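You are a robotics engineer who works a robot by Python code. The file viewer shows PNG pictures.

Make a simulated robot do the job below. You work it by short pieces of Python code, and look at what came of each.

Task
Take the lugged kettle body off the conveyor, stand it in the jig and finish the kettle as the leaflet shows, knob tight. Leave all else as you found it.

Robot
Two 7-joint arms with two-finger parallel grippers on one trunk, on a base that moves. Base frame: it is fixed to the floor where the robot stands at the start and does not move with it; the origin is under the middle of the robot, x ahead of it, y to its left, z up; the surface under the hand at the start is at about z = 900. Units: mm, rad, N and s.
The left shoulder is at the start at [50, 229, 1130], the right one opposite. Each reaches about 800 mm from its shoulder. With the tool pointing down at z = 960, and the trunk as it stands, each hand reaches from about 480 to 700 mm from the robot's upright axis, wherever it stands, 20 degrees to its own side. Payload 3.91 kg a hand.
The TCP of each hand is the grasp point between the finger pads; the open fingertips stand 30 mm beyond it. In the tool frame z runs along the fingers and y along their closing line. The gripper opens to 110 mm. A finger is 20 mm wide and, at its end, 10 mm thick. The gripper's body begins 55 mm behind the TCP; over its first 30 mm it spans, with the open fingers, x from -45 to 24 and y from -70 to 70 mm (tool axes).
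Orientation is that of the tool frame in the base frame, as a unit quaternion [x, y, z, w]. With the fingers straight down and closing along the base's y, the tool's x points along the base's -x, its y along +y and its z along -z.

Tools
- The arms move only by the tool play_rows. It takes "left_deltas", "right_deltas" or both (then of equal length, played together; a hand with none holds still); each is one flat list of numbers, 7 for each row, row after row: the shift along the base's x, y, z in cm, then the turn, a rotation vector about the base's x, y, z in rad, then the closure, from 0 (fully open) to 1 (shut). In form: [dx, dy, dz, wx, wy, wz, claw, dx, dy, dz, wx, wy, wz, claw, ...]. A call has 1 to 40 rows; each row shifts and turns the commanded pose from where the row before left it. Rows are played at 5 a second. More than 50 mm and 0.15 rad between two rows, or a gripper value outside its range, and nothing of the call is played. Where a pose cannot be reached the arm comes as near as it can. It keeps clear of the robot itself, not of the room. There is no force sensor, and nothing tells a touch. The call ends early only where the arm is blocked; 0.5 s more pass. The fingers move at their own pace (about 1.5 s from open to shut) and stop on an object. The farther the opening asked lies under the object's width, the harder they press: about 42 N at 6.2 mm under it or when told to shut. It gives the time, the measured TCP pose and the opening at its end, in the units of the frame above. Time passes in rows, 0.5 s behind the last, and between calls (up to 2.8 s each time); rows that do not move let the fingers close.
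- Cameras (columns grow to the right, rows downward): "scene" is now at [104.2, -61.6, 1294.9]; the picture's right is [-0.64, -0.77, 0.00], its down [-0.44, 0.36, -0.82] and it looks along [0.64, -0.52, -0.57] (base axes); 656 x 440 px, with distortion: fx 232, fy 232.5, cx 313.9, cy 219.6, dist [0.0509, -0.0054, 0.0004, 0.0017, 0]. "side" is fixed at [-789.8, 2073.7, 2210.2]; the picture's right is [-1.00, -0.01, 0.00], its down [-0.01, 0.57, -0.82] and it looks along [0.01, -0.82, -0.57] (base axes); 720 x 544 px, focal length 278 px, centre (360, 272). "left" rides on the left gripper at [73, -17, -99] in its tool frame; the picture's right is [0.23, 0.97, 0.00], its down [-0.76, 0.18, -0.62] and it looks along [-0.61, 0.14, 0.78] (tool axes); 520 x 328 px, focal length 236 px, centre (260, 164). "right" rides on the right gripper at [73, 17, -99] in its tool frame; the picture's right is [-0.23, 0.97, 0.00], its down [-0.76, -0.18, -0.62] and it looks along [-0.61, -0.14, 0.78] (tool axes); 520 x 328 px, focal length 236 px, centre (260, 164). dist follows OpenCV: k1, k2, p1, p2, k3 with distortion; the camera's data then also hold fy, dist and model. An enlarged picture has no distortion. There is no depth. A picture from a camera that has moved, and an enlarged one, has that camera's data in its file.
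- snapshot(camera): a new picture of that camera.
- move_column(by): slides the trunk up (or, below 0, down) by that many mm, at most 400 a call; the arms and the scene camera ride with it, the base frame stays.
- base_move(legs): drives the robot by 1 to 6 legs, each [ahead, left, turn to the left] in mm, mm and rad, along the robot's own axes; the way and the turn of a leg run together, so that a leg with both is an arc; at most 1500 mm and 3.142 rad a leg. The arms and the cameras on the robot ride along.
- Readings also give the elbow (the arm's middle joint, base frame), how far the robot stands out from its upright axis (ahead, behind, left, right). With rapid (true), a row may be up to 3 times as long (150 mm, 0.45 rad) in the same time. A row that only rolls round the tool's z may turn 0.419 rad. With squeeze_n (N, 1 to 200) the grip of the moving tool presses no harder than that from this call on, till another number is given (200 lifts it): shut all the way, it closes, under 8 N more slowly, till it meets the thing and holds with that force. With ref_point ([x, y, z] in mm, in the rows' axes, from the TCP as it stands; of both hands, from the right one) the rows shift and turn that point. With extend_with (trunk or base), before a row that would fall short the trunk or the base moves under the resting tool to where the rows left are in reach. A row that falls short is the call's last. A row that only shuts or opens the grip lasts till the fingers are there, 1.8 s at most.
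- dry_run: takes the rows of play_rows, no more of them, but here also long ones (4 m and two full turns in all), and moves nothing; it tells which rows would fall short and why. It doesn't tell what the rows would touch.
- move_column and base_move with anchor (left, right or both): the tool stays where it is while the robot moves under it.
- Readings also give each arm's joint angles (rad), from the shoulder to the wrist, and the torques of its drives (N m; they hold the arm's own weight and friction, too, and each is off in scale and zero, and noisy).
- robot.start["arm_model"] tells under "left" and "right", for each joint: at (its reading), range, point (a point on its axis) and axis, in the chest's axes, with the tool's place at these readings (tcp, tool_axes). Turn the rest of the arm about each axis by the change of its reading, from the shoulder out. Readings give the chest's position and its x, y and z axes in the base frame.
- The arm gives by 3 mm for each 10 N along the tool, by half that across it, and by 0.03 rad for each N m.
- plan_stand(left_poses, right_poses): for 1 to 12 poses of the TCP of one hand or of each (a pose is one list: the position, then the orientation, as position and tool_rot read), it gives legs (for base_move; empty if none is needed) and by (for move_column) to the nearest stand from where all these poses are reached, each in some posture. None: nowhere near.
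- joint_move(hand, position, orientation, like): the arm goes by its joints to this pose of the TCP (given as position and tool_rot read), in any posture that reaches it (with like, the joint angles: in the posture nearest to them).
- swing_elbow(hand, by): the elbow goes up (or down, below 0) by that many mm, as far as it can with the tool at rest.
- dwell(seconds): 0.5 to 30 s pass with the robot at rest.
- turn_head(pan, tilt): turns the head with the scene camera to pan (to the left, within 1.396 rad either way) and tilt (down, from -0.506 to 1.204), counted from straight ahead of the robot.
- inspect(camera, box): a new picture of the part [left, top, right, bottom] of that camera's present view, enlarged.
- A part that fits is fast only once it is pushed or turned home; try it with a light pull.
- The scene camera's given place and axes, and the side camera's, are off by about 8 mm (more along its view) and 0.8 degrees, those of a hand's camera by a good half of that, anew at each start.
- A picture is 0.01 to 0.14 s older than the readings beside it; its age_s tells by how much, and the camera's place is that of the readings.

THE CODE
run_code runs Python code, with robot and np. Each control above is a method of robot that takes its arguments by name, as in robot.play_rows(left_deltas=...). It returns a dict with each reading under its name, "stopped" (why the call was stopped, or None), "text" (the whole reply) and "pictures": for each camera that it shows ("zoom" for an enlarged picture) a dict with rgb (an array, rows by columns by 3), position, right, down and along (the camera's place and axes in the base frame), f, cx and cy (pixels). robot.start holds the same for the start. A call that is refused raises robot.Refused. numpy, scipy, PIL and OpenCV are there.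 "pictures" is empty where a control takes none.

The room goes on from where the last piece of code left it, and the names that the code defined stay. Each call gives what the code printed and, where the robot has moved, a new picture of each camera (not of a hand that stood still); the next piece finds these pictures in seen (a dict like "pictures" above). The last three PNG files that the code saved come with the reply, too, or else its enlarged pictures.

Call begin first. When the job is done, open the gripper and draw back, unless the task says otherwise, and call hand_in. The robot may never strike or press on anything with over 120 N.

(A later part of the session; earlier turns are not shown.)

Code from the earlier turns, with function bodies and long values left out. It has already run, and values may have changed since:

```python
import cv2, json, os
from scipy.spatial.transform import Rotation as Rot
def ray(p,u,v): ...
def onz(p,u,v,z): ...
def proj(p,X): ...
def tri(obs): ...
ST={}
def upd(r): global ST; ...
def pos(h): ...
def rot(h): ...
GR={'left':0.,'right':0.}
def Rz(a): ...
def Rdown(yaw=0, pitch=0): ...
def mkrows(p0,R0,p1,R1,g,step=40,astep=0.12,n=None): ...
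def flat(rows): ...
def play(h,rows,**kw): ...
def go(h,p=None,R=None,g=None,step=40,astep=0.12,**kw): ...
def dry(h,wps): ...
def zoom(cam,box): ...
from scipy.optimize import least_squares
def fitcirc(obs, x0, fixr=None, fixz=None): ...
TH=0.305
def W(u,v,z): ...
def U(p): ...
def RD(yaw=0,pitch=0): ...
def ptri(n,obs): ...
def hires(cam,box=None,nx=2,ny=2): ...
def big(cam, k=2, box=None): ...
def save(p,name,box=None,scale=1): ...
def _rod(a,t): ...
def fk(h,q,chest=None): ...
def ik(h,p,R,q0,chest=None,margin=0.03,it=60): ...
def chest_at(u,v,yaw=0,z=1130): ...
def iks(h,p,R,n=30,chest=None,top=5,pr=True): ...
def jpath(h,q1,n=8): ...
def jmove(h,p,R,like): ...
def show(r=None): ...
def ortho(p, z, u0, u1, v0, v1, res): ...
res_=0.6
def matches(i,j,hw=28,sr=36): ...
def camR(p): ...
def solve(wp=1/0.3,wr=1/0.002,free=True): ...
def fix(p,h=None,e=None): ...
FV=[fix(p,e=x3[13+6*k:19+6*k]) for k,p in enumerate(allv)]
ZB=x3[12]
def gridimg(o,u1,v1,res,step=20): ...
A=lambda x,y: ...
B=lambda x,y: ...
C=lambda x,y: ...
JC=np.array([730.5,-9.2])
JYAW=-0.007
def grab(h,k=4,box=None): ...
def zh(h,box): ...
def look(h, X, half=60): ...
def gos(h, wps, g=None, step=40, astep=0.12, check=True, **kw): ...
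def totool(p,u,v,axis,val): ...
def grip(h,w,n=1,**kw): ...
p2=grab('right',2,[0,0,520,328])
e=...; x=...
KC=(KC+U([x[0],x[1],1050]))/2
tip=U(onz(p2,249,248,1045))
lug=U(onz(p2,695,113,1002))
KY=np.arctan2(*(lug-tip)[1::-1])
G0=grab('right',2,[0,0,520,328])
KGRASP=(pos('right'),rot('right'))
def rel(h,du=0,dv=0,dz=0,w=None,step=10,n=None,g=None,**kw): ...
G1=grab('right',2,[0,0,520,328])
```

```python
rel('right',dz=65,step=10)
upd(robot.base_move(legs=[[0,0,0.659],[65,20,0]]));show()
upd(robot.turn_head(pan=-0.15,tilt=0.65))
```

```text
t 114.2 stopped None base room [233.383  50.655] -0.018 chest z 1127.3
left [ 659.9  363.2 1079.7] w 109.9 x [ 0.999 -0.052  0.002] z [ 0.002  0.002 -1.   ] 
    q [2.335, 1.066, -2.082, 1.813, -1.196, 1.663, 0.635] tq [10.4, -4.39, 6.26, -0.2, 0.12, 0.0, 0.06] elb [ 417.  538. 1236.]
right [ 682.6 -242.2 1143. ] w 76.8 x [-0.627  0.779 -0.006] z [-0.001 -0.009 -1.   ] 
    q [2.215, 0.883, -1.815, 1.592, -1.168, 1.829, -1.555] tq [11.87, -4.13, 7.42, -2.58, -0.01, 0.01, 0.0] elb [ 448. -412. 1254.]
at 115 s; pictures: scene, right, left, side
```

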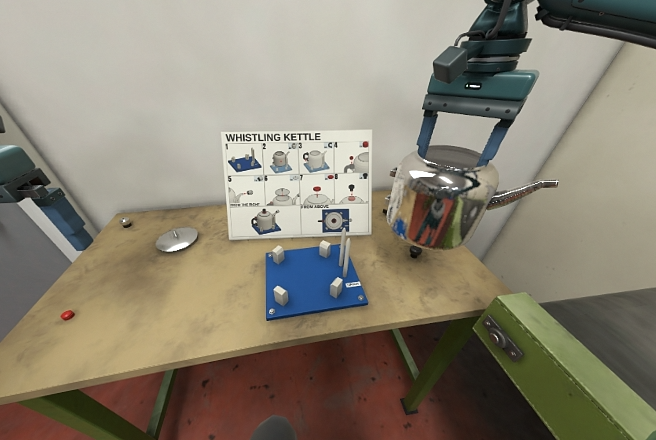

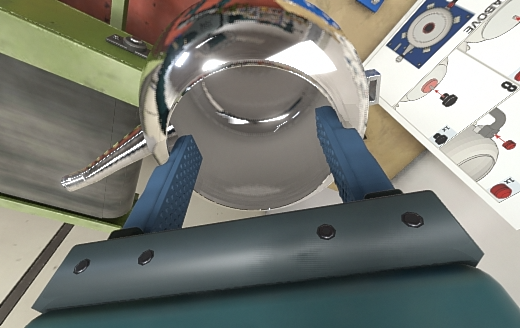

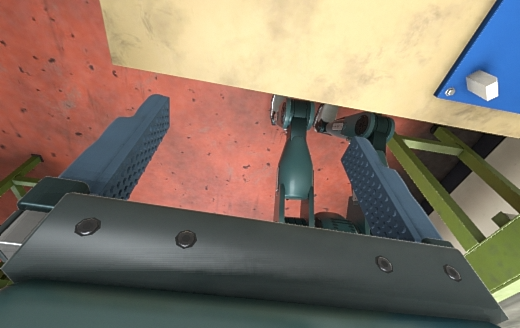

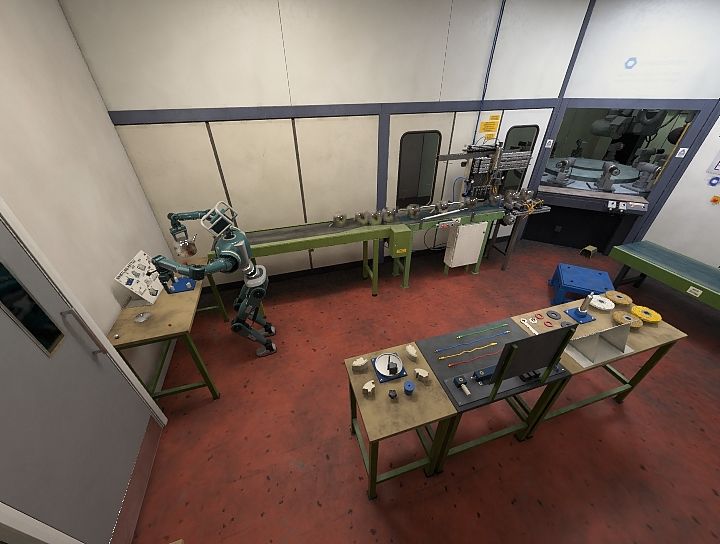

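```python
def hpo(p):
    o=ortho(p,ZB,595,1100,-490,585,res_)
    hsv=cv2.cvtColor(cv2.GaussianBlur(o,(0,0),1),cv2.COLOR_RGB2HSV)
    m=(hsv[...,0]>13)&(hsv[...,0]<28)&(hsv[...,1]>50)&(hsv[...,2]>50)
    g=np.log(cv2.cvtColor(o,cv2.COLOR_RGB2GRAY).astype(np.float32)+5)
    hp=cv2.GaussianBlur(g,(0,0),1.2)-cv2.GaussianBlur(g,(0,0),7)
    return hp,cv2.erode(m.astype(np.uint8),np.ones((15,15),np.uint8))
def buildmap():
    global MAP,MAPM
    H=[hpo(p) for p in FV]
    st=np.array([np.where(m>0,h,np.nan) for h,m in H])
    import warnings
    with warnings.catch_warnings():
        warnings.simplefilter('ignore');MAP=np.nanmedian(st,0)
    MAPM=np.isfinite(MAP).astype(np.uint8);MAP=np.nan_to_num(MAP).astype(np.float32)
buildmap()
def localize(p,sr=25,hw=24,pr=True,sp=5,sa=0.008,thr=0.7):
    q=p
    for it in range(2):
        A,ma=hpo(q);mi=cv2.erode(ma&MAPM,np.ones((2*hw+1,)*2,np.uint8));X=[];uv=[]
        for y in range(hw+sr,A.shape[0]-hw-sr,20):
            for x in range(hw+sr,A.shape[1]-hw-sr,20):
                if not mi[y,x]: continue
                c=cv2.matchTemplate(MAP[y-hw-sr:y+hw+sr+1,x-hw-sr:x+hw+sr+1],A[y-hw:y+hw+1,x-hw:x+hw+1],cv2.TM_CCOEFF_NORMED)
                yy,xx=np.unravel_index(c.argmax(),c.shape)
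                if c[yy,xx]<thr or min(yy,xx)==0 or max(yy,xx)==2*sr: continue
                dy=(c[yy-1,xx]-c[yy+1,xx])/(2*(c[yy-1,xx]-2*c[yy,xx]+c[yy+1,xx]));dx=(c[yy,xx-1]-c[yy,xx+1])/(2*(c[yy,xx-1]-2*c[yy,xx]+c[yy,xx+1]))
                uv.append(proj(q,W(1100-y*res_,585-x*res_,ZB))[0]);X.append(W(1100-(y+yy-sr+dy)*res_,585-(x+xx-sr+dx)*res_,ZB))
        if len(X)<8:
            print('localize: few matches',len(X));return q
        X=np.array(X);uv=np.array(uv);c0=p.get('tcp',p['position'])
        def mv(e):
            E=Rot.from_rotvec(e[3:]/1000);o=dict(p);o['position']=E.apply(p['position']-c0)+c0+e[:3]
            for k in('right','down','along'): o[k]=E.apply(p[k])
            if 'tcp' in p: o['tcp']=p['tcp']+e[:3];o['R']=E*p['R']
            return o
        sc=np.linalg.norm(X-p['position'],axis=1)[:,None]/p['f']
        s=least_squares(lambda e:np.r_[((proj(mv(e),X)-uv)*sc/0.25).ravel(),e[:3]/sp,e[3:]/1000/sa],np.zeros(6),loss='soft_l1')
        q=mv(s.x);sr=6
    if pr: print('loc n',len(X),'shift',U(s.x[:3]).round(2),'rot mrad',U(s.x[3:]).round(1),'res',round(float(np.median(np.abs(s.fun[:-6]))*0.25),3))
    q['e']=s.x
    return q
gos('left',[(W(730,250,1000),RD(np.pi/2*1.0+1.57,0))])
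upd(robot.dwell(seconds=0.5))
p=grab('left',2,[0,0,520,328]);q=localize(p);show()
```

```text
loc n 250 shift [-1.48 -0.59 -0.15] rot mrad [0.  0.3 0.3] res 0.065
t 119.2 stopped None base room [233.729  50.755] -0.018 chest z 1125.8
left [ 732.7  250.8 1000.4] w 109.9 x [ 1.     0.002 -0.004] z [-0.004  0.001 -1.   ] 
    q [2.07, 0.682, -2.084, 1.618, -1.189, 1.384, 0.817] tq [14.27, -0.85, 6.27, -0.17, 0.1, -0.03, 0.09] elb [ 518.  458. 1238.]
right [ 681.5 -242.2 1143.8] w 76.8 x [-0.627  0.779 -0.004] z [-0.003 -0.008 -1.   ] 
    q [2.215, 0.883, -1.813, 1.59, -1.168, 1.831, -1.557] tq [11.77, -3.93, 7.4, -2.55, -0.01, 0.01, 0.01] elb [ 447. -410. 1248.]
at 119 s; pictures: scene, left, side, 273_zoom.png, 274_zoom.png, 275_zoom.png
```

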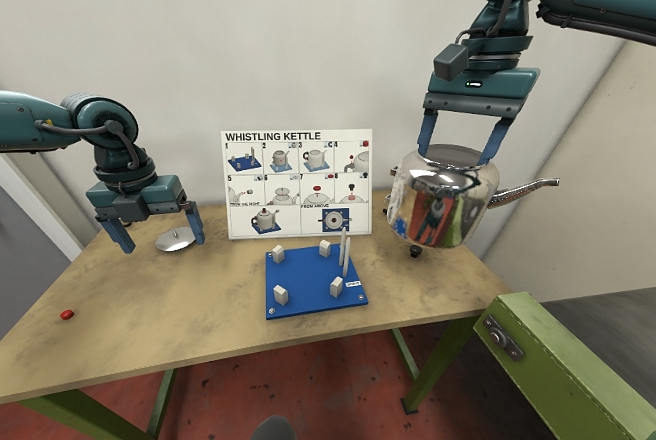

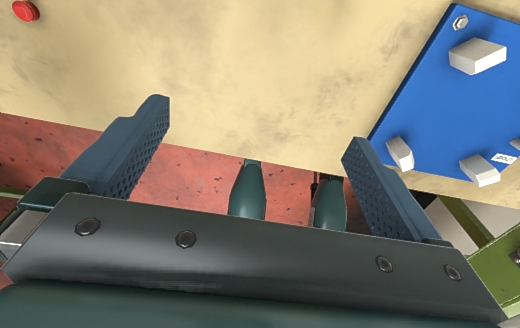

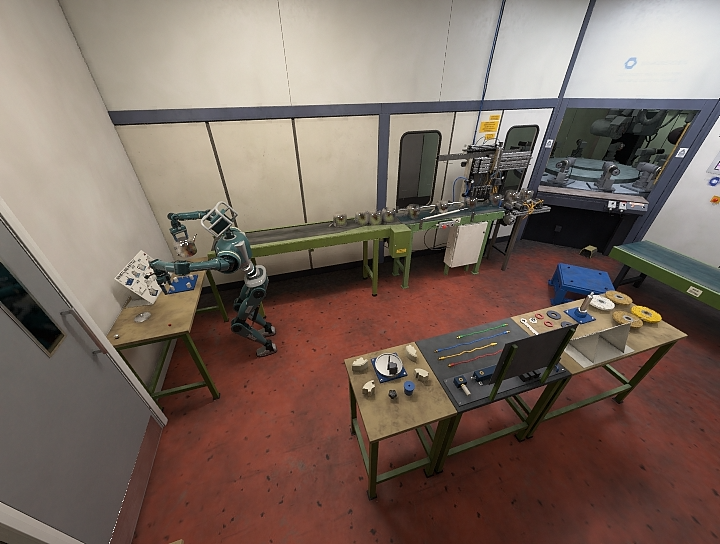

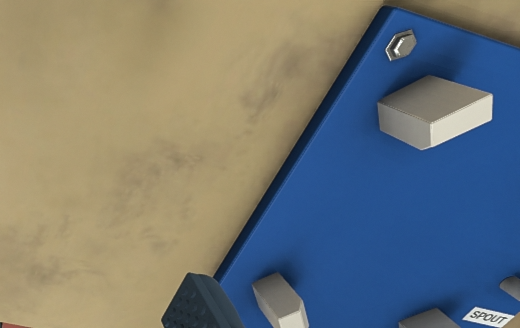

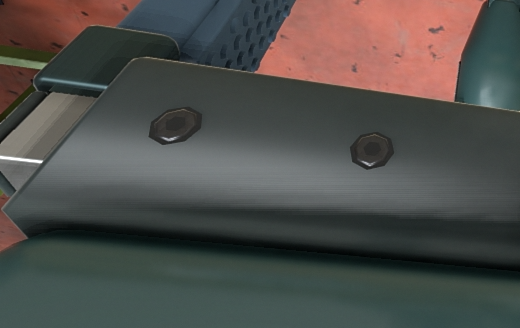

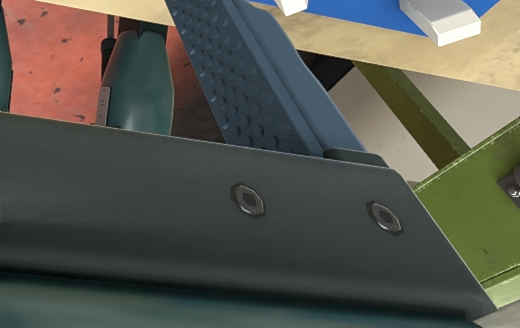

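```python
def Raim(yaw,elev,roll=0): return RD(yaw+np.pi,-(np.pi/2-elev))*Rz(roll)
x,e=fitcirc([(G0,[(520,130),(336,265),(400,163),(355,205),(600,150),(660,205),(520,416),(420,398),(640,368)])],[*W(349,-471,1050),48],fixz=1050)
print(U([x[0],x[1],1050]),x[3],e)
koff=KGRASP[1].inv().apply(np.array([x[0],x[1],1050])-KGRASP[0]);print('mouth in tool',koff)
koff[1]=0
RK=Rz(np.pi/2+JYAW-KY)*KGRASP[1]
def ktcp(zb): return W(JC[0],JC[1],zb+150)-RK.apply(koff)
gos('left',[(W(700,260,1000),Raim(-1.3,0.7)),(W(690,230,950),Raim(-1.3,0.35))])
gos('right',[(W(700,-200,1145),RK),(ktcp(982),RK),(ktcp(885),RK)],step=15,astep=0.08)
upd(robot.dwell(seconds=1));show();print(U(ktcp(885)))
PL=grab('left',3,[85,0,431,218]);save(PL,'a');save(look('scene',W(730,-20,900),130),'b')
```

```text
[ 350.437 -472.072 1050.   ] 48.208430571088826 [-0.  -0.  -0.3  0.2  0.2 -0.1 -0.2  0.2 -0. ]
mouth in tool [-0.369 -0.581 10.304]
t 132.6 stopped None base room [233.729  50.755] -0.018 chest z 1127.4
left [688.7 230.  951.5] w 109.9 x [ 0.085 -0.325  0.942] z [ 0.251 -0.908 -0.336] 
    q [1.337, 1.264, -1.66, 1.888, -0.382, 0.604, -1.56] tq [10.01, 2.12, 6.83, 2.93, 0.63, 0.02, 0.07] elb [ 403.  565. 1099.]
right [ 729.7   -9.2 1044.8] w 76.8 x [-1.    -0.    -0.016] z [ 0.016  0.002 -1.   ] 
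    q [1.93, 0.309, -1.751, 1.41, -1.236, 1.552, -2.091] tq [15.14, 0.37, 7.69, -2.3, -0.03, -0.02, 0.01] elb [ 564. -261. 1227.]
[ 730.011   -9.207 1045.299]
at 133 s; pictures: scene, right, left, side, a.png, b.png
```

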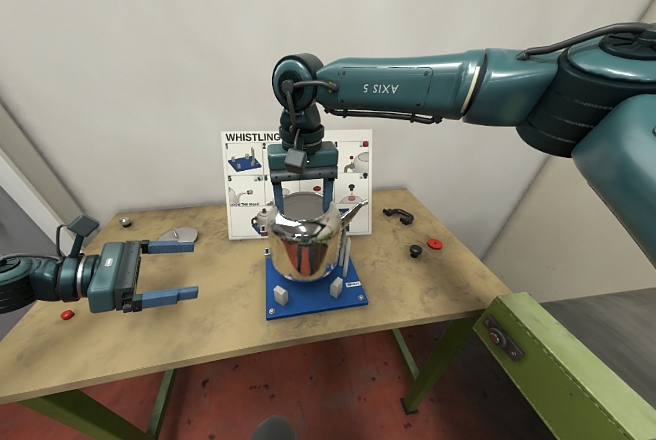

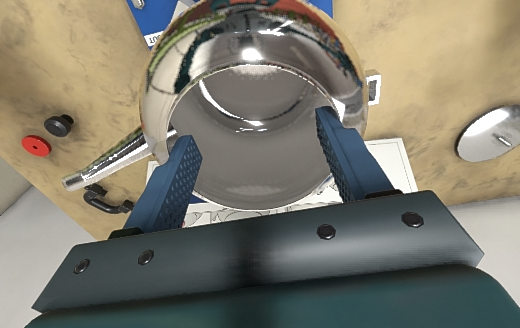

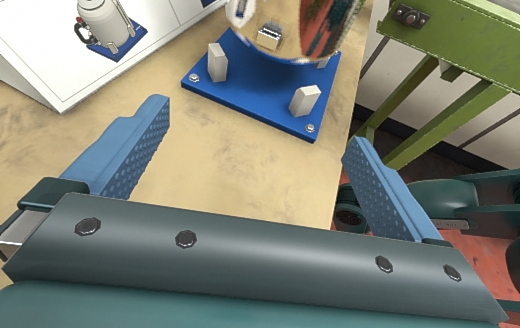

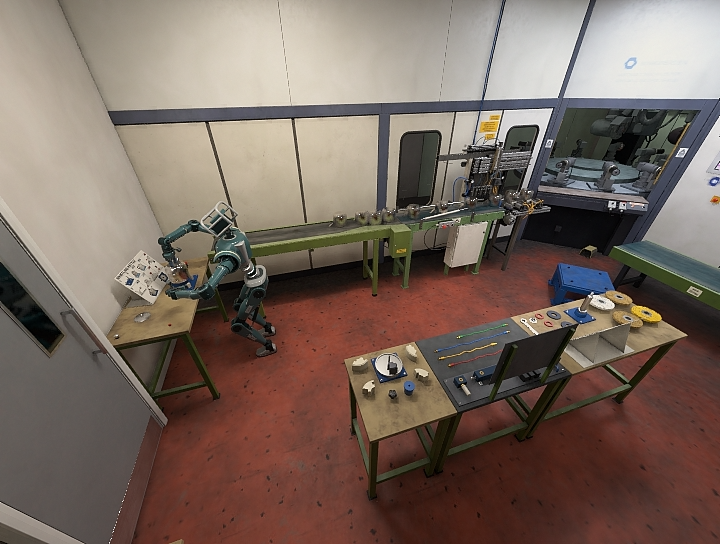

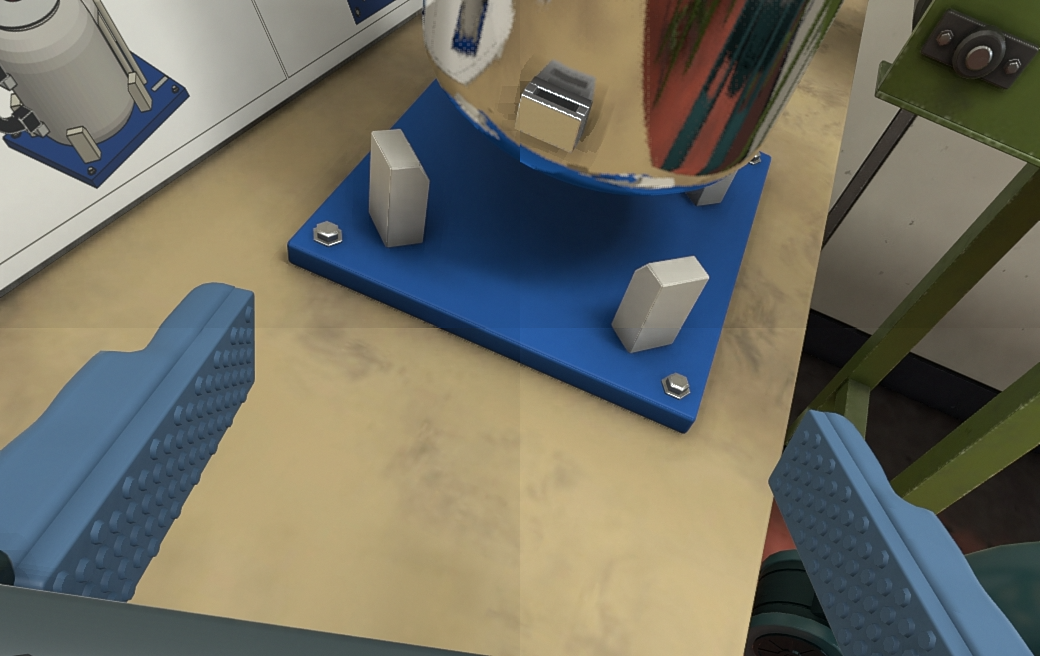

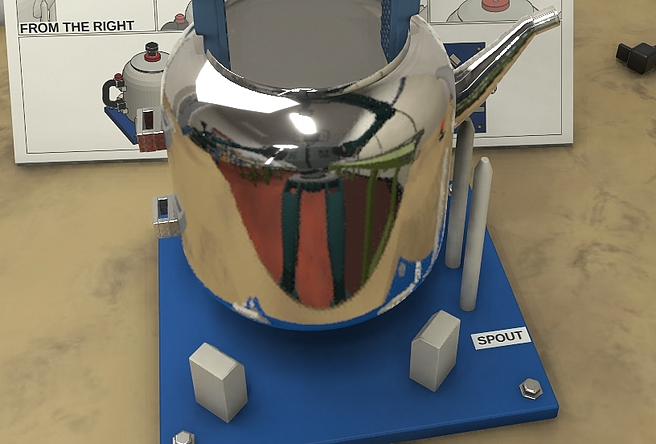

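```python
PLl=localize(PL)
print(U(onz(PLl,520,98,922)),U(onz(PLl,583,120,922)))
z0=pos('right')[2];c=0
for d in (12,8,8,8,6,5,4,3,2):
    rel('right',dz=-d,step=3);c+=d
    print(c,U(pos('right')).round(1),'lag',round(pos('right')[2]-(z0-c),1),ST['right_joint torques'],ST['right_width'])
    if pos('right')[2]-(z0-c)>3.5: break
show()
PL=grab('left',3,[85,0,431,218]);save(PL,'a');save(look('scene',W(730,-20,900),130),'b')
```

```text
loc n 112 shift [ 0.51 -1.52  0.62] rot mrad [ 1.2  3.2 -1.9] res 0.052
[743.368  70.556 922.   ] [721.718  67.858 922.   ]
12 [ 729.5   -8.9 1032.8] lag 0.0 [15.05, 1.04, 7.62, -2.25, -0.04, -0.03, 0.01] 76.8
20 [ 730.7   -9.4 1024.6] lag -0.2 [14.86, 0.25, 7.71, -2.43, -0.05, -0.04, -0.03] 76.8
28 [ 729.1   -9.3 1016.6] lag -0.2 [14.43, 0.46, 7.59, -2.41, -0.11, -0.03, -0.03] 76.8
36 [ 730.5  -10.1 1007.9] lag -0.9 [15.14, 0.18, 7.79, -2.44, -0.05, -0.04, 0.04] 76.8
42 [ 729.5   -9.5 1003.1] lag 0.3 [14.64, 0.7, 7.72, -2.34, -0.08, -0.05, -0.02] 76.8
47 [730.7 -11.  997.4] lag -0.4 [14.6, 0.28, 7.75, -2.28, -0.1, -0.05, -0.01] 76.8
51 [731.4 -10.4 993.3] lag -0.5 [15.05, -0.01, 7.88, -2.08, -0.06, -0.05, 0.0] 76.8
54 [731.1  -9.8 991.5] lag 0.7 [12.7, 0.69, 5.43, -0.85, 0.07, 0.33, 0.01] 76.8
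56 [731.4  -9.9 991.3] lag 2.5 [11.4, -0.09, 4.13, -1.17, 0.03, 0.54, -0.03] 76.8
t 143.5 stopped None base room [233.729  50.755] -0.018 chest z 1128.7
left [688.3 230.3 951.5] w 109.9 x [ 0.085 -0.326  0.941] z [ 0.253 -0.907 -0.337] 
    q [1.33, 1.262, -1.66, 1.885, -0.379, 0.602, -1.569] tq [10.1, 1.86, 6.83, 2.8, 0.6, 0.0, 0.13] elb [ 405.  564. 1105.]
right [731.4  -9.9 991.3] w 76.8 x [-1.    -0.    -0.013] z [ 0.013  0.006 -1.   ] 
    q [1.854, 0.321, -1.808, 1.459, -1.297, 1.449, -2.066] tq [11.4, -0.09, 4.13, -1.17, 0.03, 0.54, -0.03] elb [ 571. -266. 1210.]
at 144 s; pictures: scene, right, side, a.png, b.png
```

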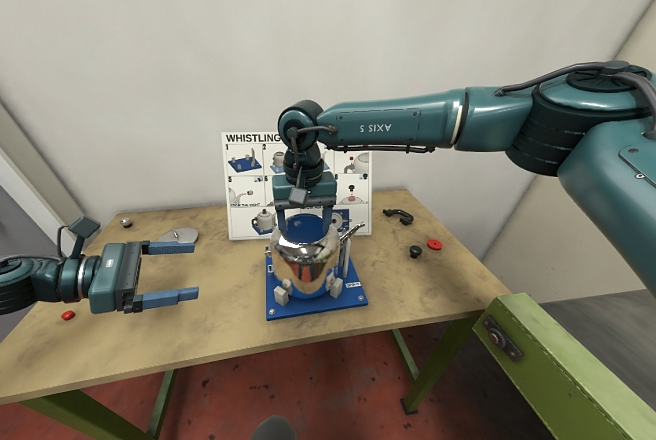

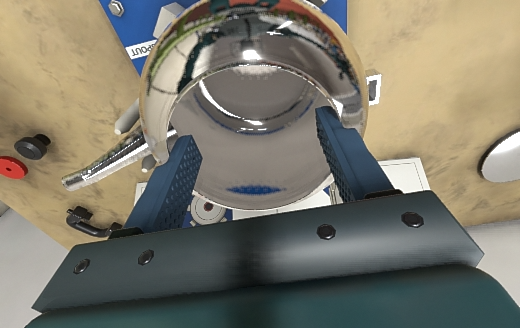

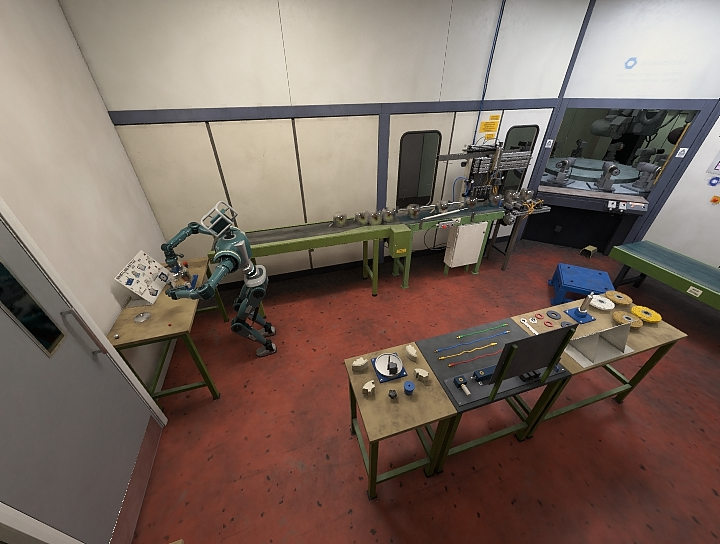

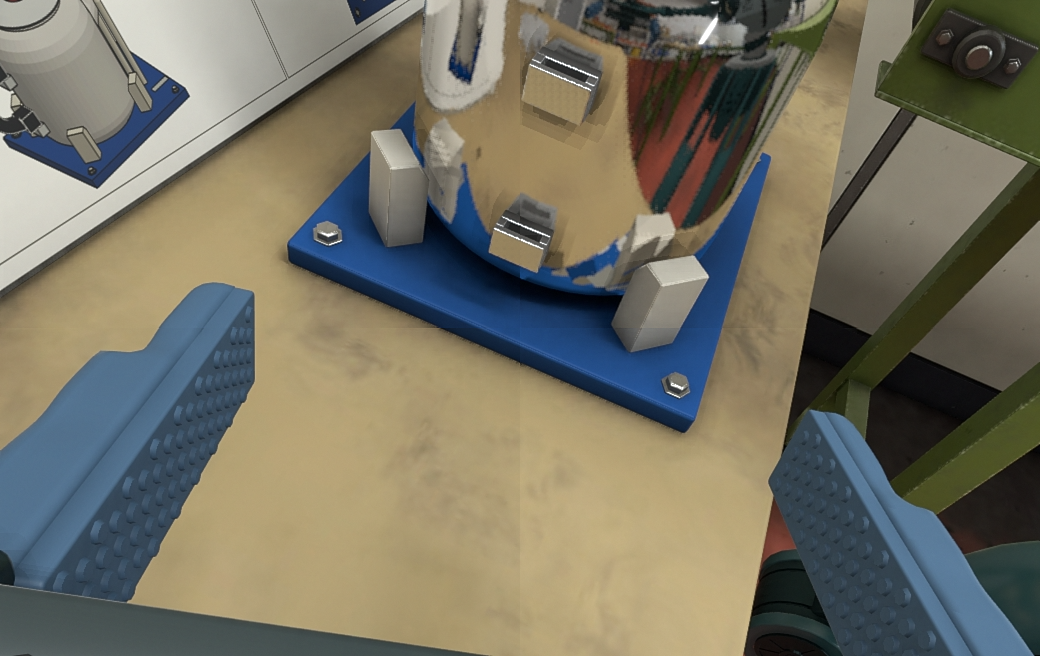

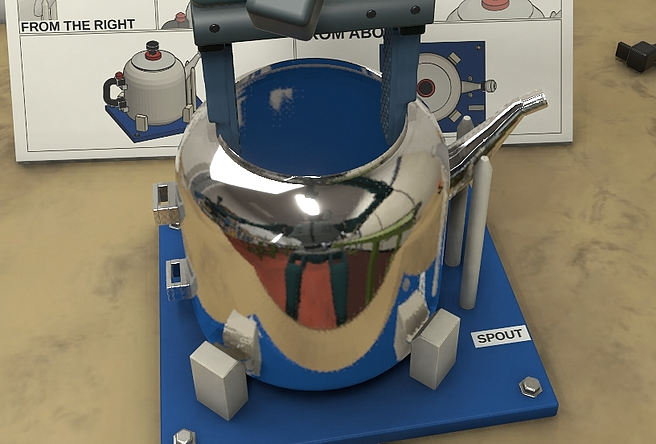

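```python
rel('right',dz=1.5);grip('right',50);print(ST['right_width'])
rel('right',dz=70,step=12)
upd(robot.dwell(seconds=0.5));show()
J1=localize(grab('right',3,[0,0,519,218]));save(J1,'a')
J0=localize(grab('left',4,[130,0,390,246]));save(J0,'b',box=(300,0,900,400),scale=1.6)
```

```text
50.0
t 149.9 stopped None base room [233.729  50.755] -0.018 chest z 1128.6
left [688.4 230.  951.7] w 109.9 x [ 0.086 -0.326  0.942] z [ 0.254 -0.907 -0.337] 
    q [1.332, 1.262, -1.66, 1.885, -0.379, 0.604, -1.567] tq [9.95, 2.2, 6.81, 2.79, 0.62, -0.02, 0.05] elb [ 405.  564. 1105.]
right [ 729.9   -8.9 1061.2] w 50.0 x [-1.    -0.    -0.013] z [ 0.013  0.004 -1.   ] 
    q [1.946, 0.305, -1.733, 1.396, -1.223, 1.581, -2.094] tq [13.09, 0.18, 6.41, -2.08, -0.02, -0.02, 0.01] elb [ 560. -261. 1237.]
loc n 350 shift [0.46 0.06 0.03] rot mrad [-0.4 -0.2  1.6] res 0.081
loc n 69 shift [ 0.22 -1.26  0.3 ] rot mrad [ 0.3  2.  -2. ] res 0.053
at 150 s; pictures: scene, right, side, a.png, b.png
```

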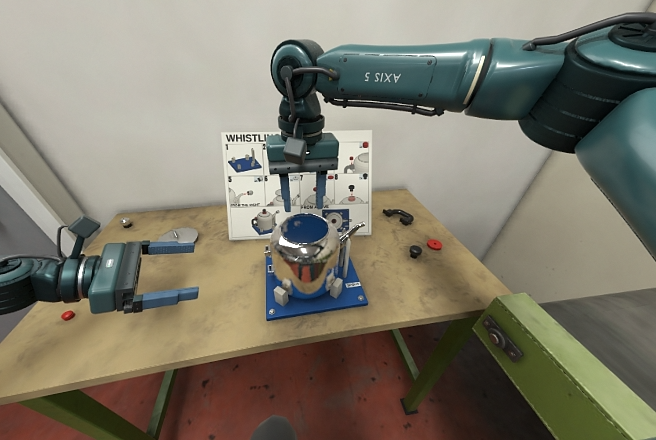

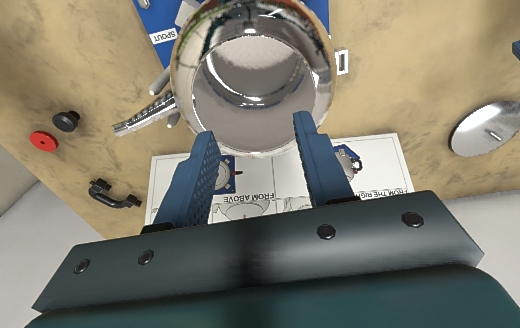

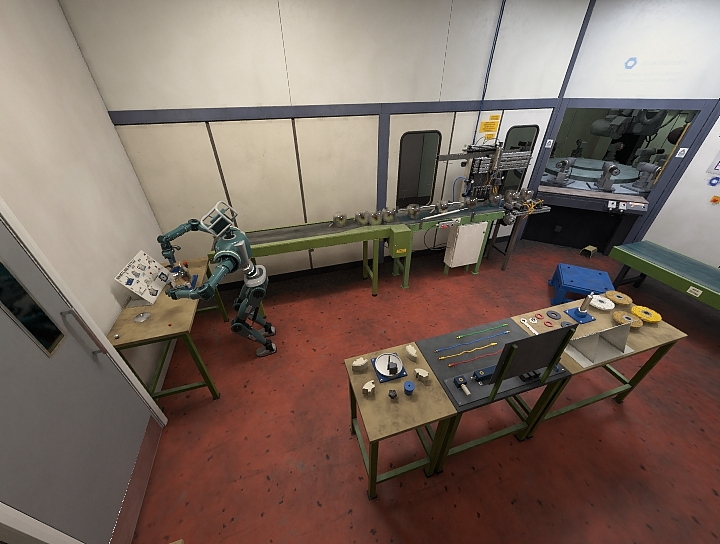

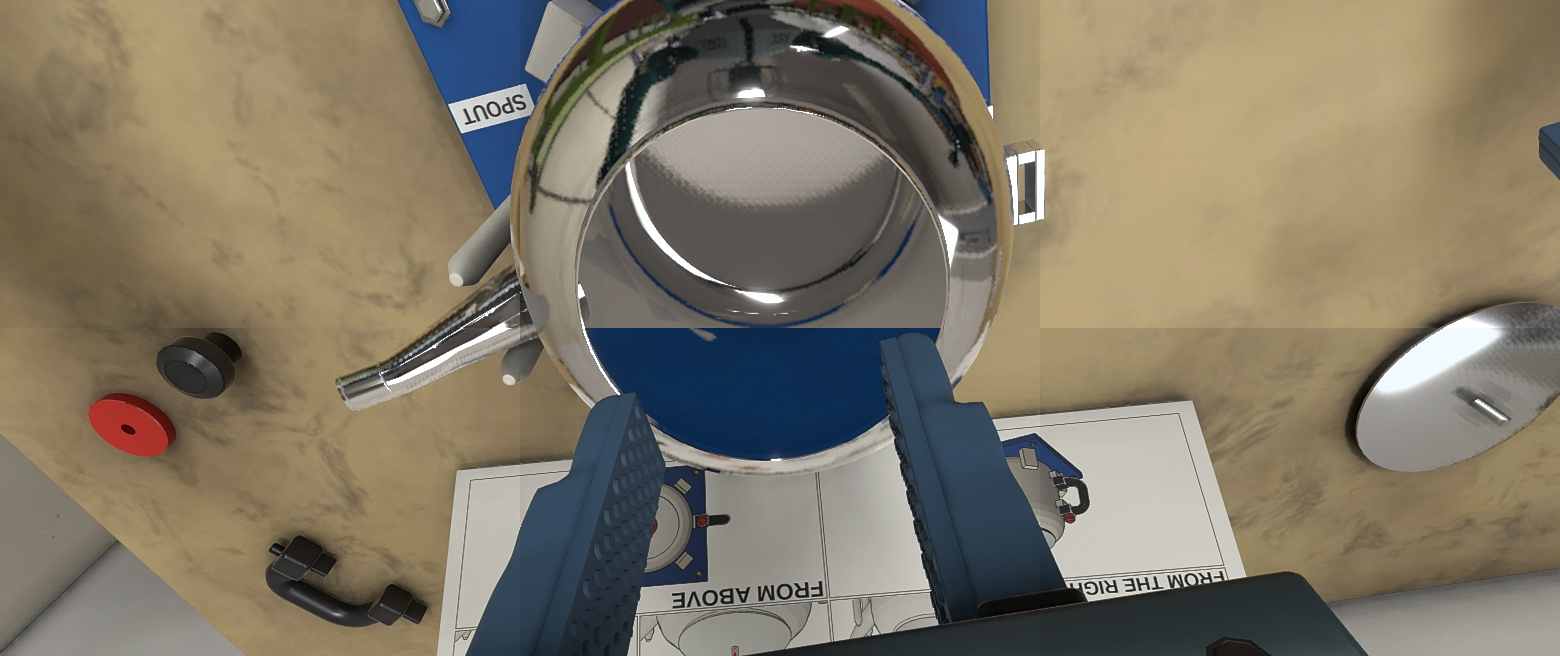

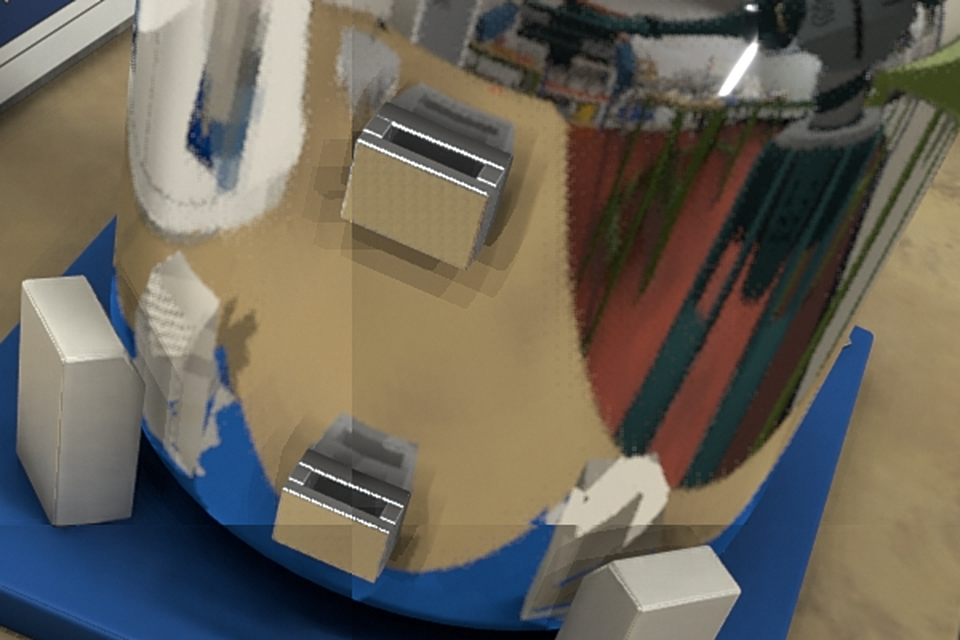

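```python
def lookloc(h,X,half=35):
    # wide picture for locating the camera on the bench map + an enlarged one with the same correction
    w=localize(grab(h,2,[0,0,520,328]));z=look(h,X,half)
    for k in('position','right','down','along','tcp','R'): z[k]=w[k]
    return z
gos('right',[(W(765,70,1040),RD(0,0))],g=0);upd(robot.dwell(seconds=0.6))
LG1=lookloc('right',W(730,72,934),30);save(LG1,'a',scale=2)
gos('left',[(W(640,330,1050),Raim(-0.8,0.6))])
gos('right',[(W(740,-100,1070),RD(-0.3,0)),(W(780,-340,1030),RD(-0.5,0)),(W(860,-360,930),RD(-0.5,0))]);upd(robot.dwell(seconds=0.6));show()
H1=lookloc('right',W(915,-335,830),60);save(H1,'b',scale=2)
```

```text
loc n 196 shift [ 0.28 -0.    0.35] rot mrad [-0.4  0.9 -0.6] res 0.074
t 157.6 stopped None base room [233.729  50.755] -0.018 chest z 1127.6
left [ 639.3  327.3 1050.9] w 109.9 x [ 0.4   -0.404  0.823] z [ 0.575 -0.589 -0.569] 
    q [1.686, 1.712, -1.56, 2.272, -1.239, 0.738, -0.316] tq [5.53, -0.6, 6.17, 1.29, 0.28, -0.81, 0.09] elb [ 269.  587. 1128.]
right [ 860.5 -361.2  928.8] w 109.9 x [-0.875  0.484  0.004] z [-0.004  0.002 -1.   ] 
    q [1.597, 0.426, -1.84, 0.304, -1.318, 1.522, -2.789] tq [16.25, 0.12, 2.16, -1.47, 0.0, -0.01, 0.03] elb [ 571. -299. 1129.]
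loc n 71 shift [-0.11  0.31 -0.38] rot mrad [-0.9 -2.8 -1.9] res 0.054
at 158 s; pictures: scene, right, left, side, a.png, b.png
```

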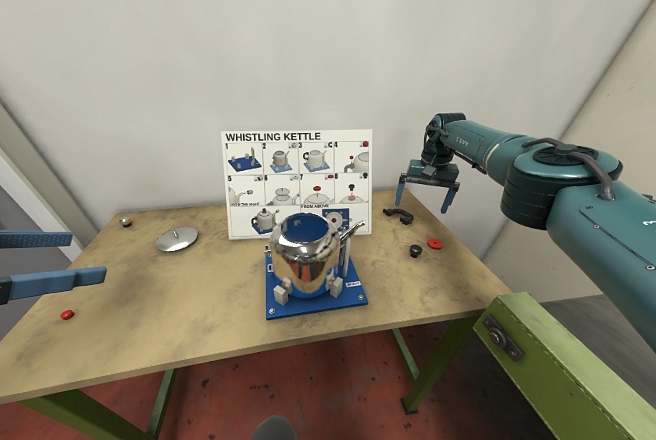

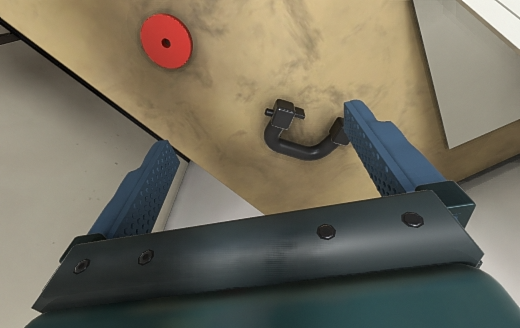

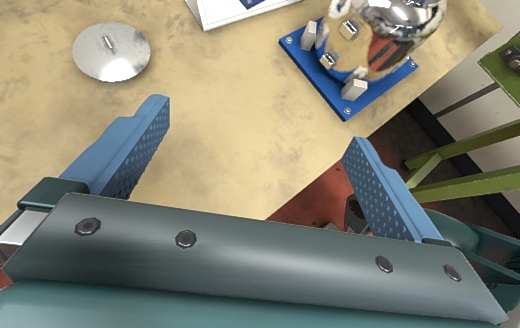

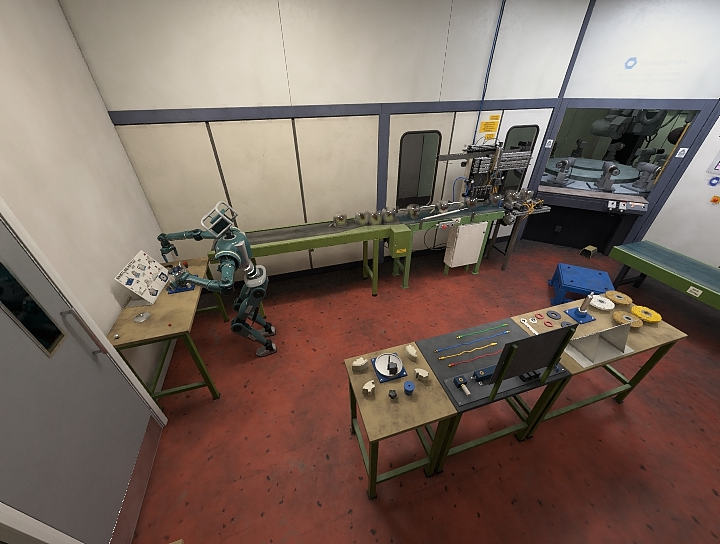

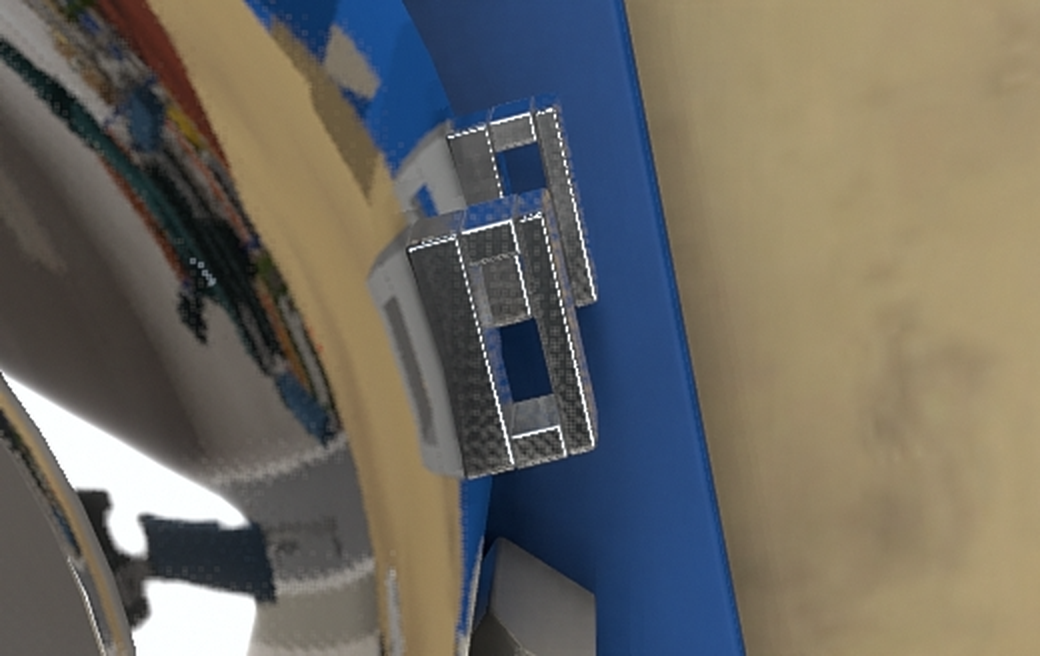

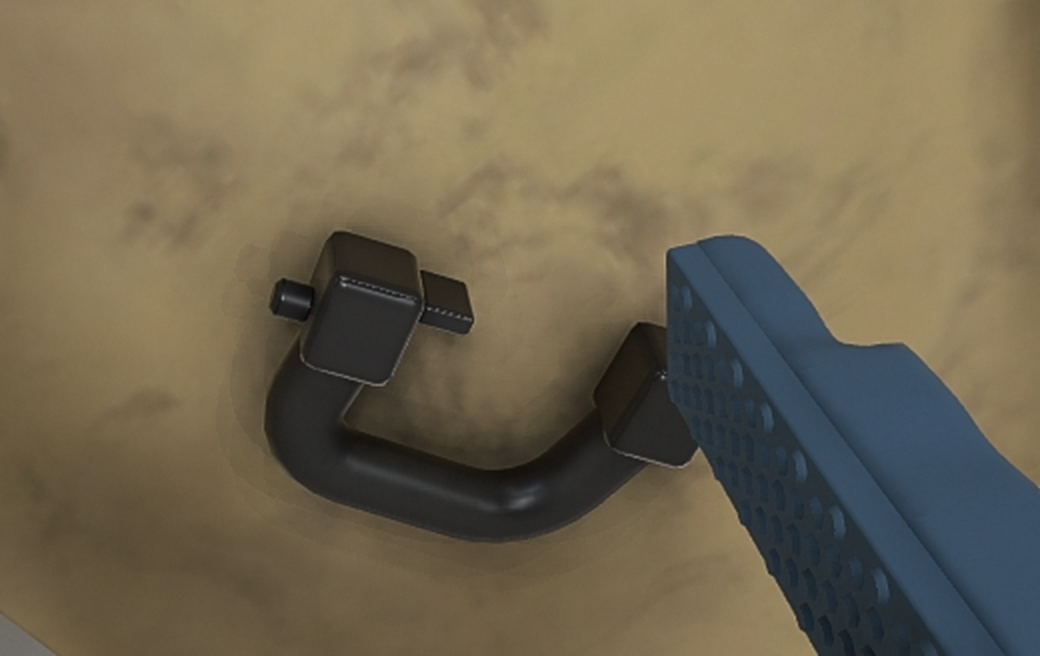

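```python
a=lambda x,y:(LG1,x/2,y/2)
b=lambda x,y:(J0,300+x/1.6,y/1.6)
ptri('up outer near',[a(544,214),b(493,198),(J1,1045,149)]);ptri('up outer far',[a(596,448),b(357,143),(J1,1045,218)])
ptri('low outer near',[a(556,109),b(391,534)]);ptri('low outer far',[a(596,298),b(282,487)])
ptri('up bottom near',[a(548,188),b(467,267)])
for n,o in dict(s1=a(463,263),s2=a(519,254),s3=a(560,427),s4=a(508,437),w1=a(408,249),w2=a(466,477)).items(): print(n,U(onz(*o,934)))
ims=[]
for p in (H1,FV[13],FV[8]):
    ims.append(gridimg(ortho(p,830,860,980,-400,-270,0.25),980,-270,0.25,10))
save(np.hstack(ims),'a')
```

```text
up outer near room [720.354  76.427 936.003] [0.4, 0.6, 0.3]
up outer far room [741.154  76.487 935.603] [0.2, 0.2, 0.1]
low outer near room [720.376  76.487 874.176] [0.4, 0.4]
low outer far room [741.029  76.411 874.144] [0.2, 0.2]
up bottom near room [720.482  76.646 925.014] [0.0, 0.0]
s1 [723.242  68.061 934.   ]
s2 [723.684  73.266 934.   ]
s3 [739.096  73.299 934.   ]
s4 [738.845  68.186 934.   ]
w1 [720.99   63.469 934.   ]
w2 [741.499  63.235 934.   ]
at 158 s; pictures: a.png
```

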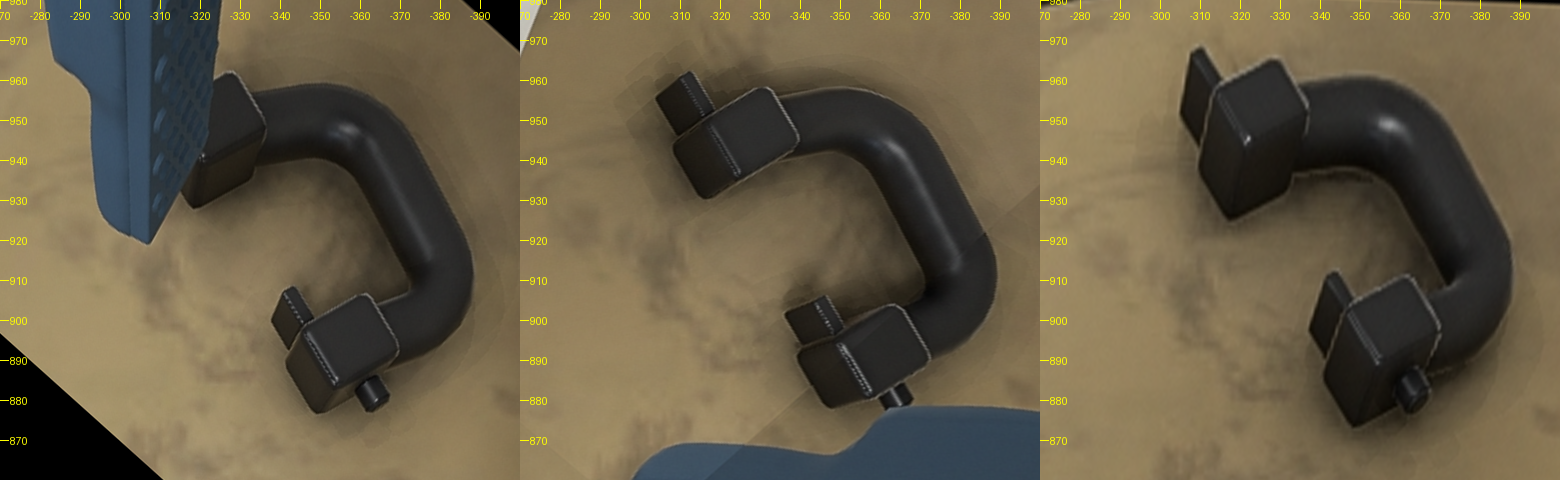

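```python
SLOT=np.array([730.8,70.7])
for ch in [(280,10,0,1060),(280,10,0.3,1060),(280,10,0.3,1130)]:
    print(ch);iks('right',W(926,-374,850),RD(0.507,0.26),chest=chest_at(*ch),top=4)
for ch in [(130,280,0,1100),(150,330,-0.2,1100),(200,400,-0.5,1100),(100,300,0,1050)]:
    print(ch);iks('right',W(709,109,921),Raim(0,0.26),chest=chest_at(*ch),top=3);iks('left',W(770,230,900),Raim(-1.8,0.4),chest=chest_at(*ch),top=3)
```

```text
(280, 10, 0, 1060)
right 17 solutions
  margin 0.71 [ 1.509  0.682 -1.533  0.754  1.652 -1.3   -0.453] elbow [ 583. -399. 1045.]
  margin 0.55 [ 1.327  0.639 -1.033  0.753  1.268 -1.453 -0.471] elbow [ 584. -390. 1007.]
  margin 0.52 [ 1.289  0.618 -0.914  0.753  1.174 -1.49  -0.484] elbow [ 585. -386.  999.]
  margin 0.41 [ 1.193  0.528 -0.549  0.753  0.865 -1.596 -0.55 ] elbow [ 590. -366.  975.]
(280, 10, 0.3, 1060)
right 16 solutions
  margin 0.63 [ 1.148  1.244 -1.056  1.179  1.486 -1.375 -0.317] elbow [ 585. -437. 1021.]
  margin 0.57 [ 1.009  1.211 -0.838  1.179  1.401 -1.434 -0.324] elbow [ 586. -433. 1006.]
  margin 0.50 [ 0.879  1.154 -0.603  1.179  1.29  -1.509 -0.342] elbow [ 588. -426.  986.]
  margin 0.44 [ 0.814  1.107 -0.461  1.179  1.208 -1.562 -0.359] elbow [ 590. -420.  972.]
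(280, 10, 0.3, 1130)
right 14 solutions
  margin 0.87 [ 1.425  1.233 -1.7    1.125  1.736 -1.064 -0.356] elbow [ 594. -432. 1110.]
  margin 0.67 [ 0.772  1.126 -0.657  1.125  1.31  -1.337 -0.37 ] elbow [ 584. -423. 1038.]
  margin 0.55 [1.511 0.152 1.829 1.125 1.785 1.307 1.588] elbow [ 704. -168. 1107.]
  margin 0.48 [ 1.284  0.131  1.492  1.125 -1.006 -1.523 -1.464] elbow [ 693. -165. 1045.]
(130, 280, 0, 1100)
right 10 solutions
  margin 0.56 [ 0.813  0.728 -1.084  1.958 -0.166 -1.117 -1.859] elbow [ 363. -142.  940.]
  margin 0.56 [ 0.609  0.614 -0.817  1.958 -0.194 -1.081 -2.083] elbow [ 341. -116.  893.]
  margin 0.56 [ 0.442  0.44  -0.573  1.958 -0.215 -1.033 -2.343] elbow [317. -71. 850.]
left 0 solutions
(150, 330, -0.2, 1100)
right 8 solutions
  margin 0.64 [ 0.882  0.633 -1.143  1.871 -0.102 -0.958 -1.93 ] elbow [ 322. -111.  941.]
  margin 0.64 [ 0.711  0.548 -0.92   1.871 -0.101 -0.941 -2.139] elbow [308. -87. 901.]
  margin 0.64 [ 1.301  0.69  -1.664  1.871 -0.091 -0.992 -1.514] elbow [ 355. -131. 1031.]
left 12 solutions
  margin 0.53 [ 1.225  0.198 -1.07   0.569 -0.934  1.292 -1.527] elbow [ 540.  529. 1005.]
  margin 0.53 [ 1.278  0.219 -1.278  0.568 -0.725  1.249 -1.569] elbow [ 544.  534. 1017.]
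  margin 0.53 [ 1.172  0.161 -0.838  0.568 -1.164  1.349 -1.494] elbow [535. 521. 993.]
(200, 400, -0.5, 1100)
right 7 solutions
  margin 0.74 [ 0.941  0.501 -1.198  1.768  0.034 -0.734 -2.092] elbow [273. -52. 940.]
  margin 0.74 [ 1.335  0.545 -1.694  1.768 -0.079 -0.743 -1.562] elbow [ 300.  -79. 1033.]
  margin 0.74 [ 0.953  0.506 -1.214  1.769  0.03  -0.734 -2.073] elbow [274. -54. 943.]
left 17 solutions
  margin 1.16 [ 1.134  0.759 -1.27   1.328 -0.782  0.804 -1.284] elbow [ 641.  647. 1005.]
  margin 1.11 [ 0.985  0.708 -1.01   1.329 -1.009  0.902 -1.179] elbow [630. 641. 973.]
  margin 1.09 [ 0.961  0.695 -0.965  1.328 -1.046  0.922 -1.164] elbow [627. 639. 967.]
(100, 300, 0, 1050)
right 6 solutions
  margin 0.61 [ 0.851  0.708 -0.921  1.907 -0.002 -1.085 -2.047] elbow [ 343. -118.  897.]
  margin 0.61 [ 0.797  0.674 -0.847  1.907 -0.01  -1.085 -2.11 ] elbow [ 339. -111.  884.]
  margin 0.61 [ 0.618  0.5   -0.577  1.907 -0.045 -1.078 -2.377] elbow [324. -68. 834.]
left 0 solutions
at 158 s; pictures: none, as the robot has not moved
```

```python
def drive(u,v,yaw):
    b=ST['robot x, y, heading'];d=Rz(-b[2]).apply(W(u,v,0)-np.array([b[0],b[1],0]));t=yaw+TH-b[2]
    legs=[]
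    if np.hypot(d[0],d[1])>3: legs.append([float(d[0]),float(d[1]),0.])
    if abs(t)>0.01: legs.append([0.,0.,float(t)])
    r=upd(robot.base_move(legs=legs))
    if r['stopped']: print('STOPPED',r['stopped'])
gos('right',[(W(830,-360,1000),RD(-0.5,0)),(W(700,-400,1130),RD(-0.5,0))])
drive(275,20,0.3);show()
pt=W(800,-370,1130);Rt=RD(0.507,0.26)
q,ok=ik('right',pt,Rt,[1.6,1.3,-1.7,1.3,1.74,-1.3,-0.35]);print(q,ok);jpath('right',q)
```

```text
t 161.6 stopped None base room [278.445  18.96 ] 0.302 chest z 1128.1
left [ 572.6  409.4 1050.4] w 109.9 x [ 0.505 -0.26   0.823] z [ 0.73  -0.38  -0.568] 
    q [1.689, 1.712, -1.564, 2.272, -1.239, 0.737, -0.318] tq [5.46, -0.99, 6.28, 1.21, 0.23, -0.71, 0.11] elb [ 140.  540. 1125.]
right [ 859.1 -263.5 1129.7] w 109.9 x [-0.984  0.176 -0.002] z [ 0.001 -0.006 -1.   ] 
    q [2.187, 1.044, -1.868, 1.288, -1.349, 1.888, -2.431] tq [10.37, -5.85, 6.29, -0.93, 0.06, -0.08, -0.02] elb [ 604. -390. 1222.]
[ 2.033  1.497 -1.453  1.568  1.641 -1.891 -0.109] True
  tcp [ 859. -263. 1130.] z [ 0. -0. -1.] elbow [ 605. -390. 1223.] wrist [ 859. -263. 1320.]
  tcp [ 888. -172. 1165.] z [ 0.2   0.56 -0.8 ] elbow [ 597. -402. 1212.] wrist [ 850. -279. 1318.]
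  tcp [ 911. -129. 1259.] z [ 0.37  0.88 -0.3 ] elbow [ 588. -414. 1202.] wrist [ 841. -296. 1316.]
  tcp [ 939. -163. 1355.] z [0.58 0.79 0.21] elbow [ 579. -425. 1193.] wrist [ 830. -313. 1315.]
  tcp [ 971. -252. 1395.] z [0.8  0.41 0.43] elbow [ 568. -435. 1183.] wrist [ 818. -330. 1314.]
  tcp [ 989. -344. 1358.] z [0.97 0.01 0.24] elbow [ 557. -445. 1174.] wrist [ 804. -346. 1313.]
  tcp [ 972. -393. 1268.] z [ 0.96 -0.16 -0.24] elbow [ 544. -454. 1165.] wrist [ 790. -363. 1313.]
  tcp [ 906. -392. 1177.] z [ 0.7  -0.07 -0.72] elbow [ 531. -462. 1157.] wrist [ 774. -379. 1313.]
  tcp [ 800. -370. 1130.] z [ 0.22  0.12 -0.97] elbow [ 517. -469. 1149.] wrist [ 757. -394. 1314.]
at 162 s; pictures: scene, right, left, side
```

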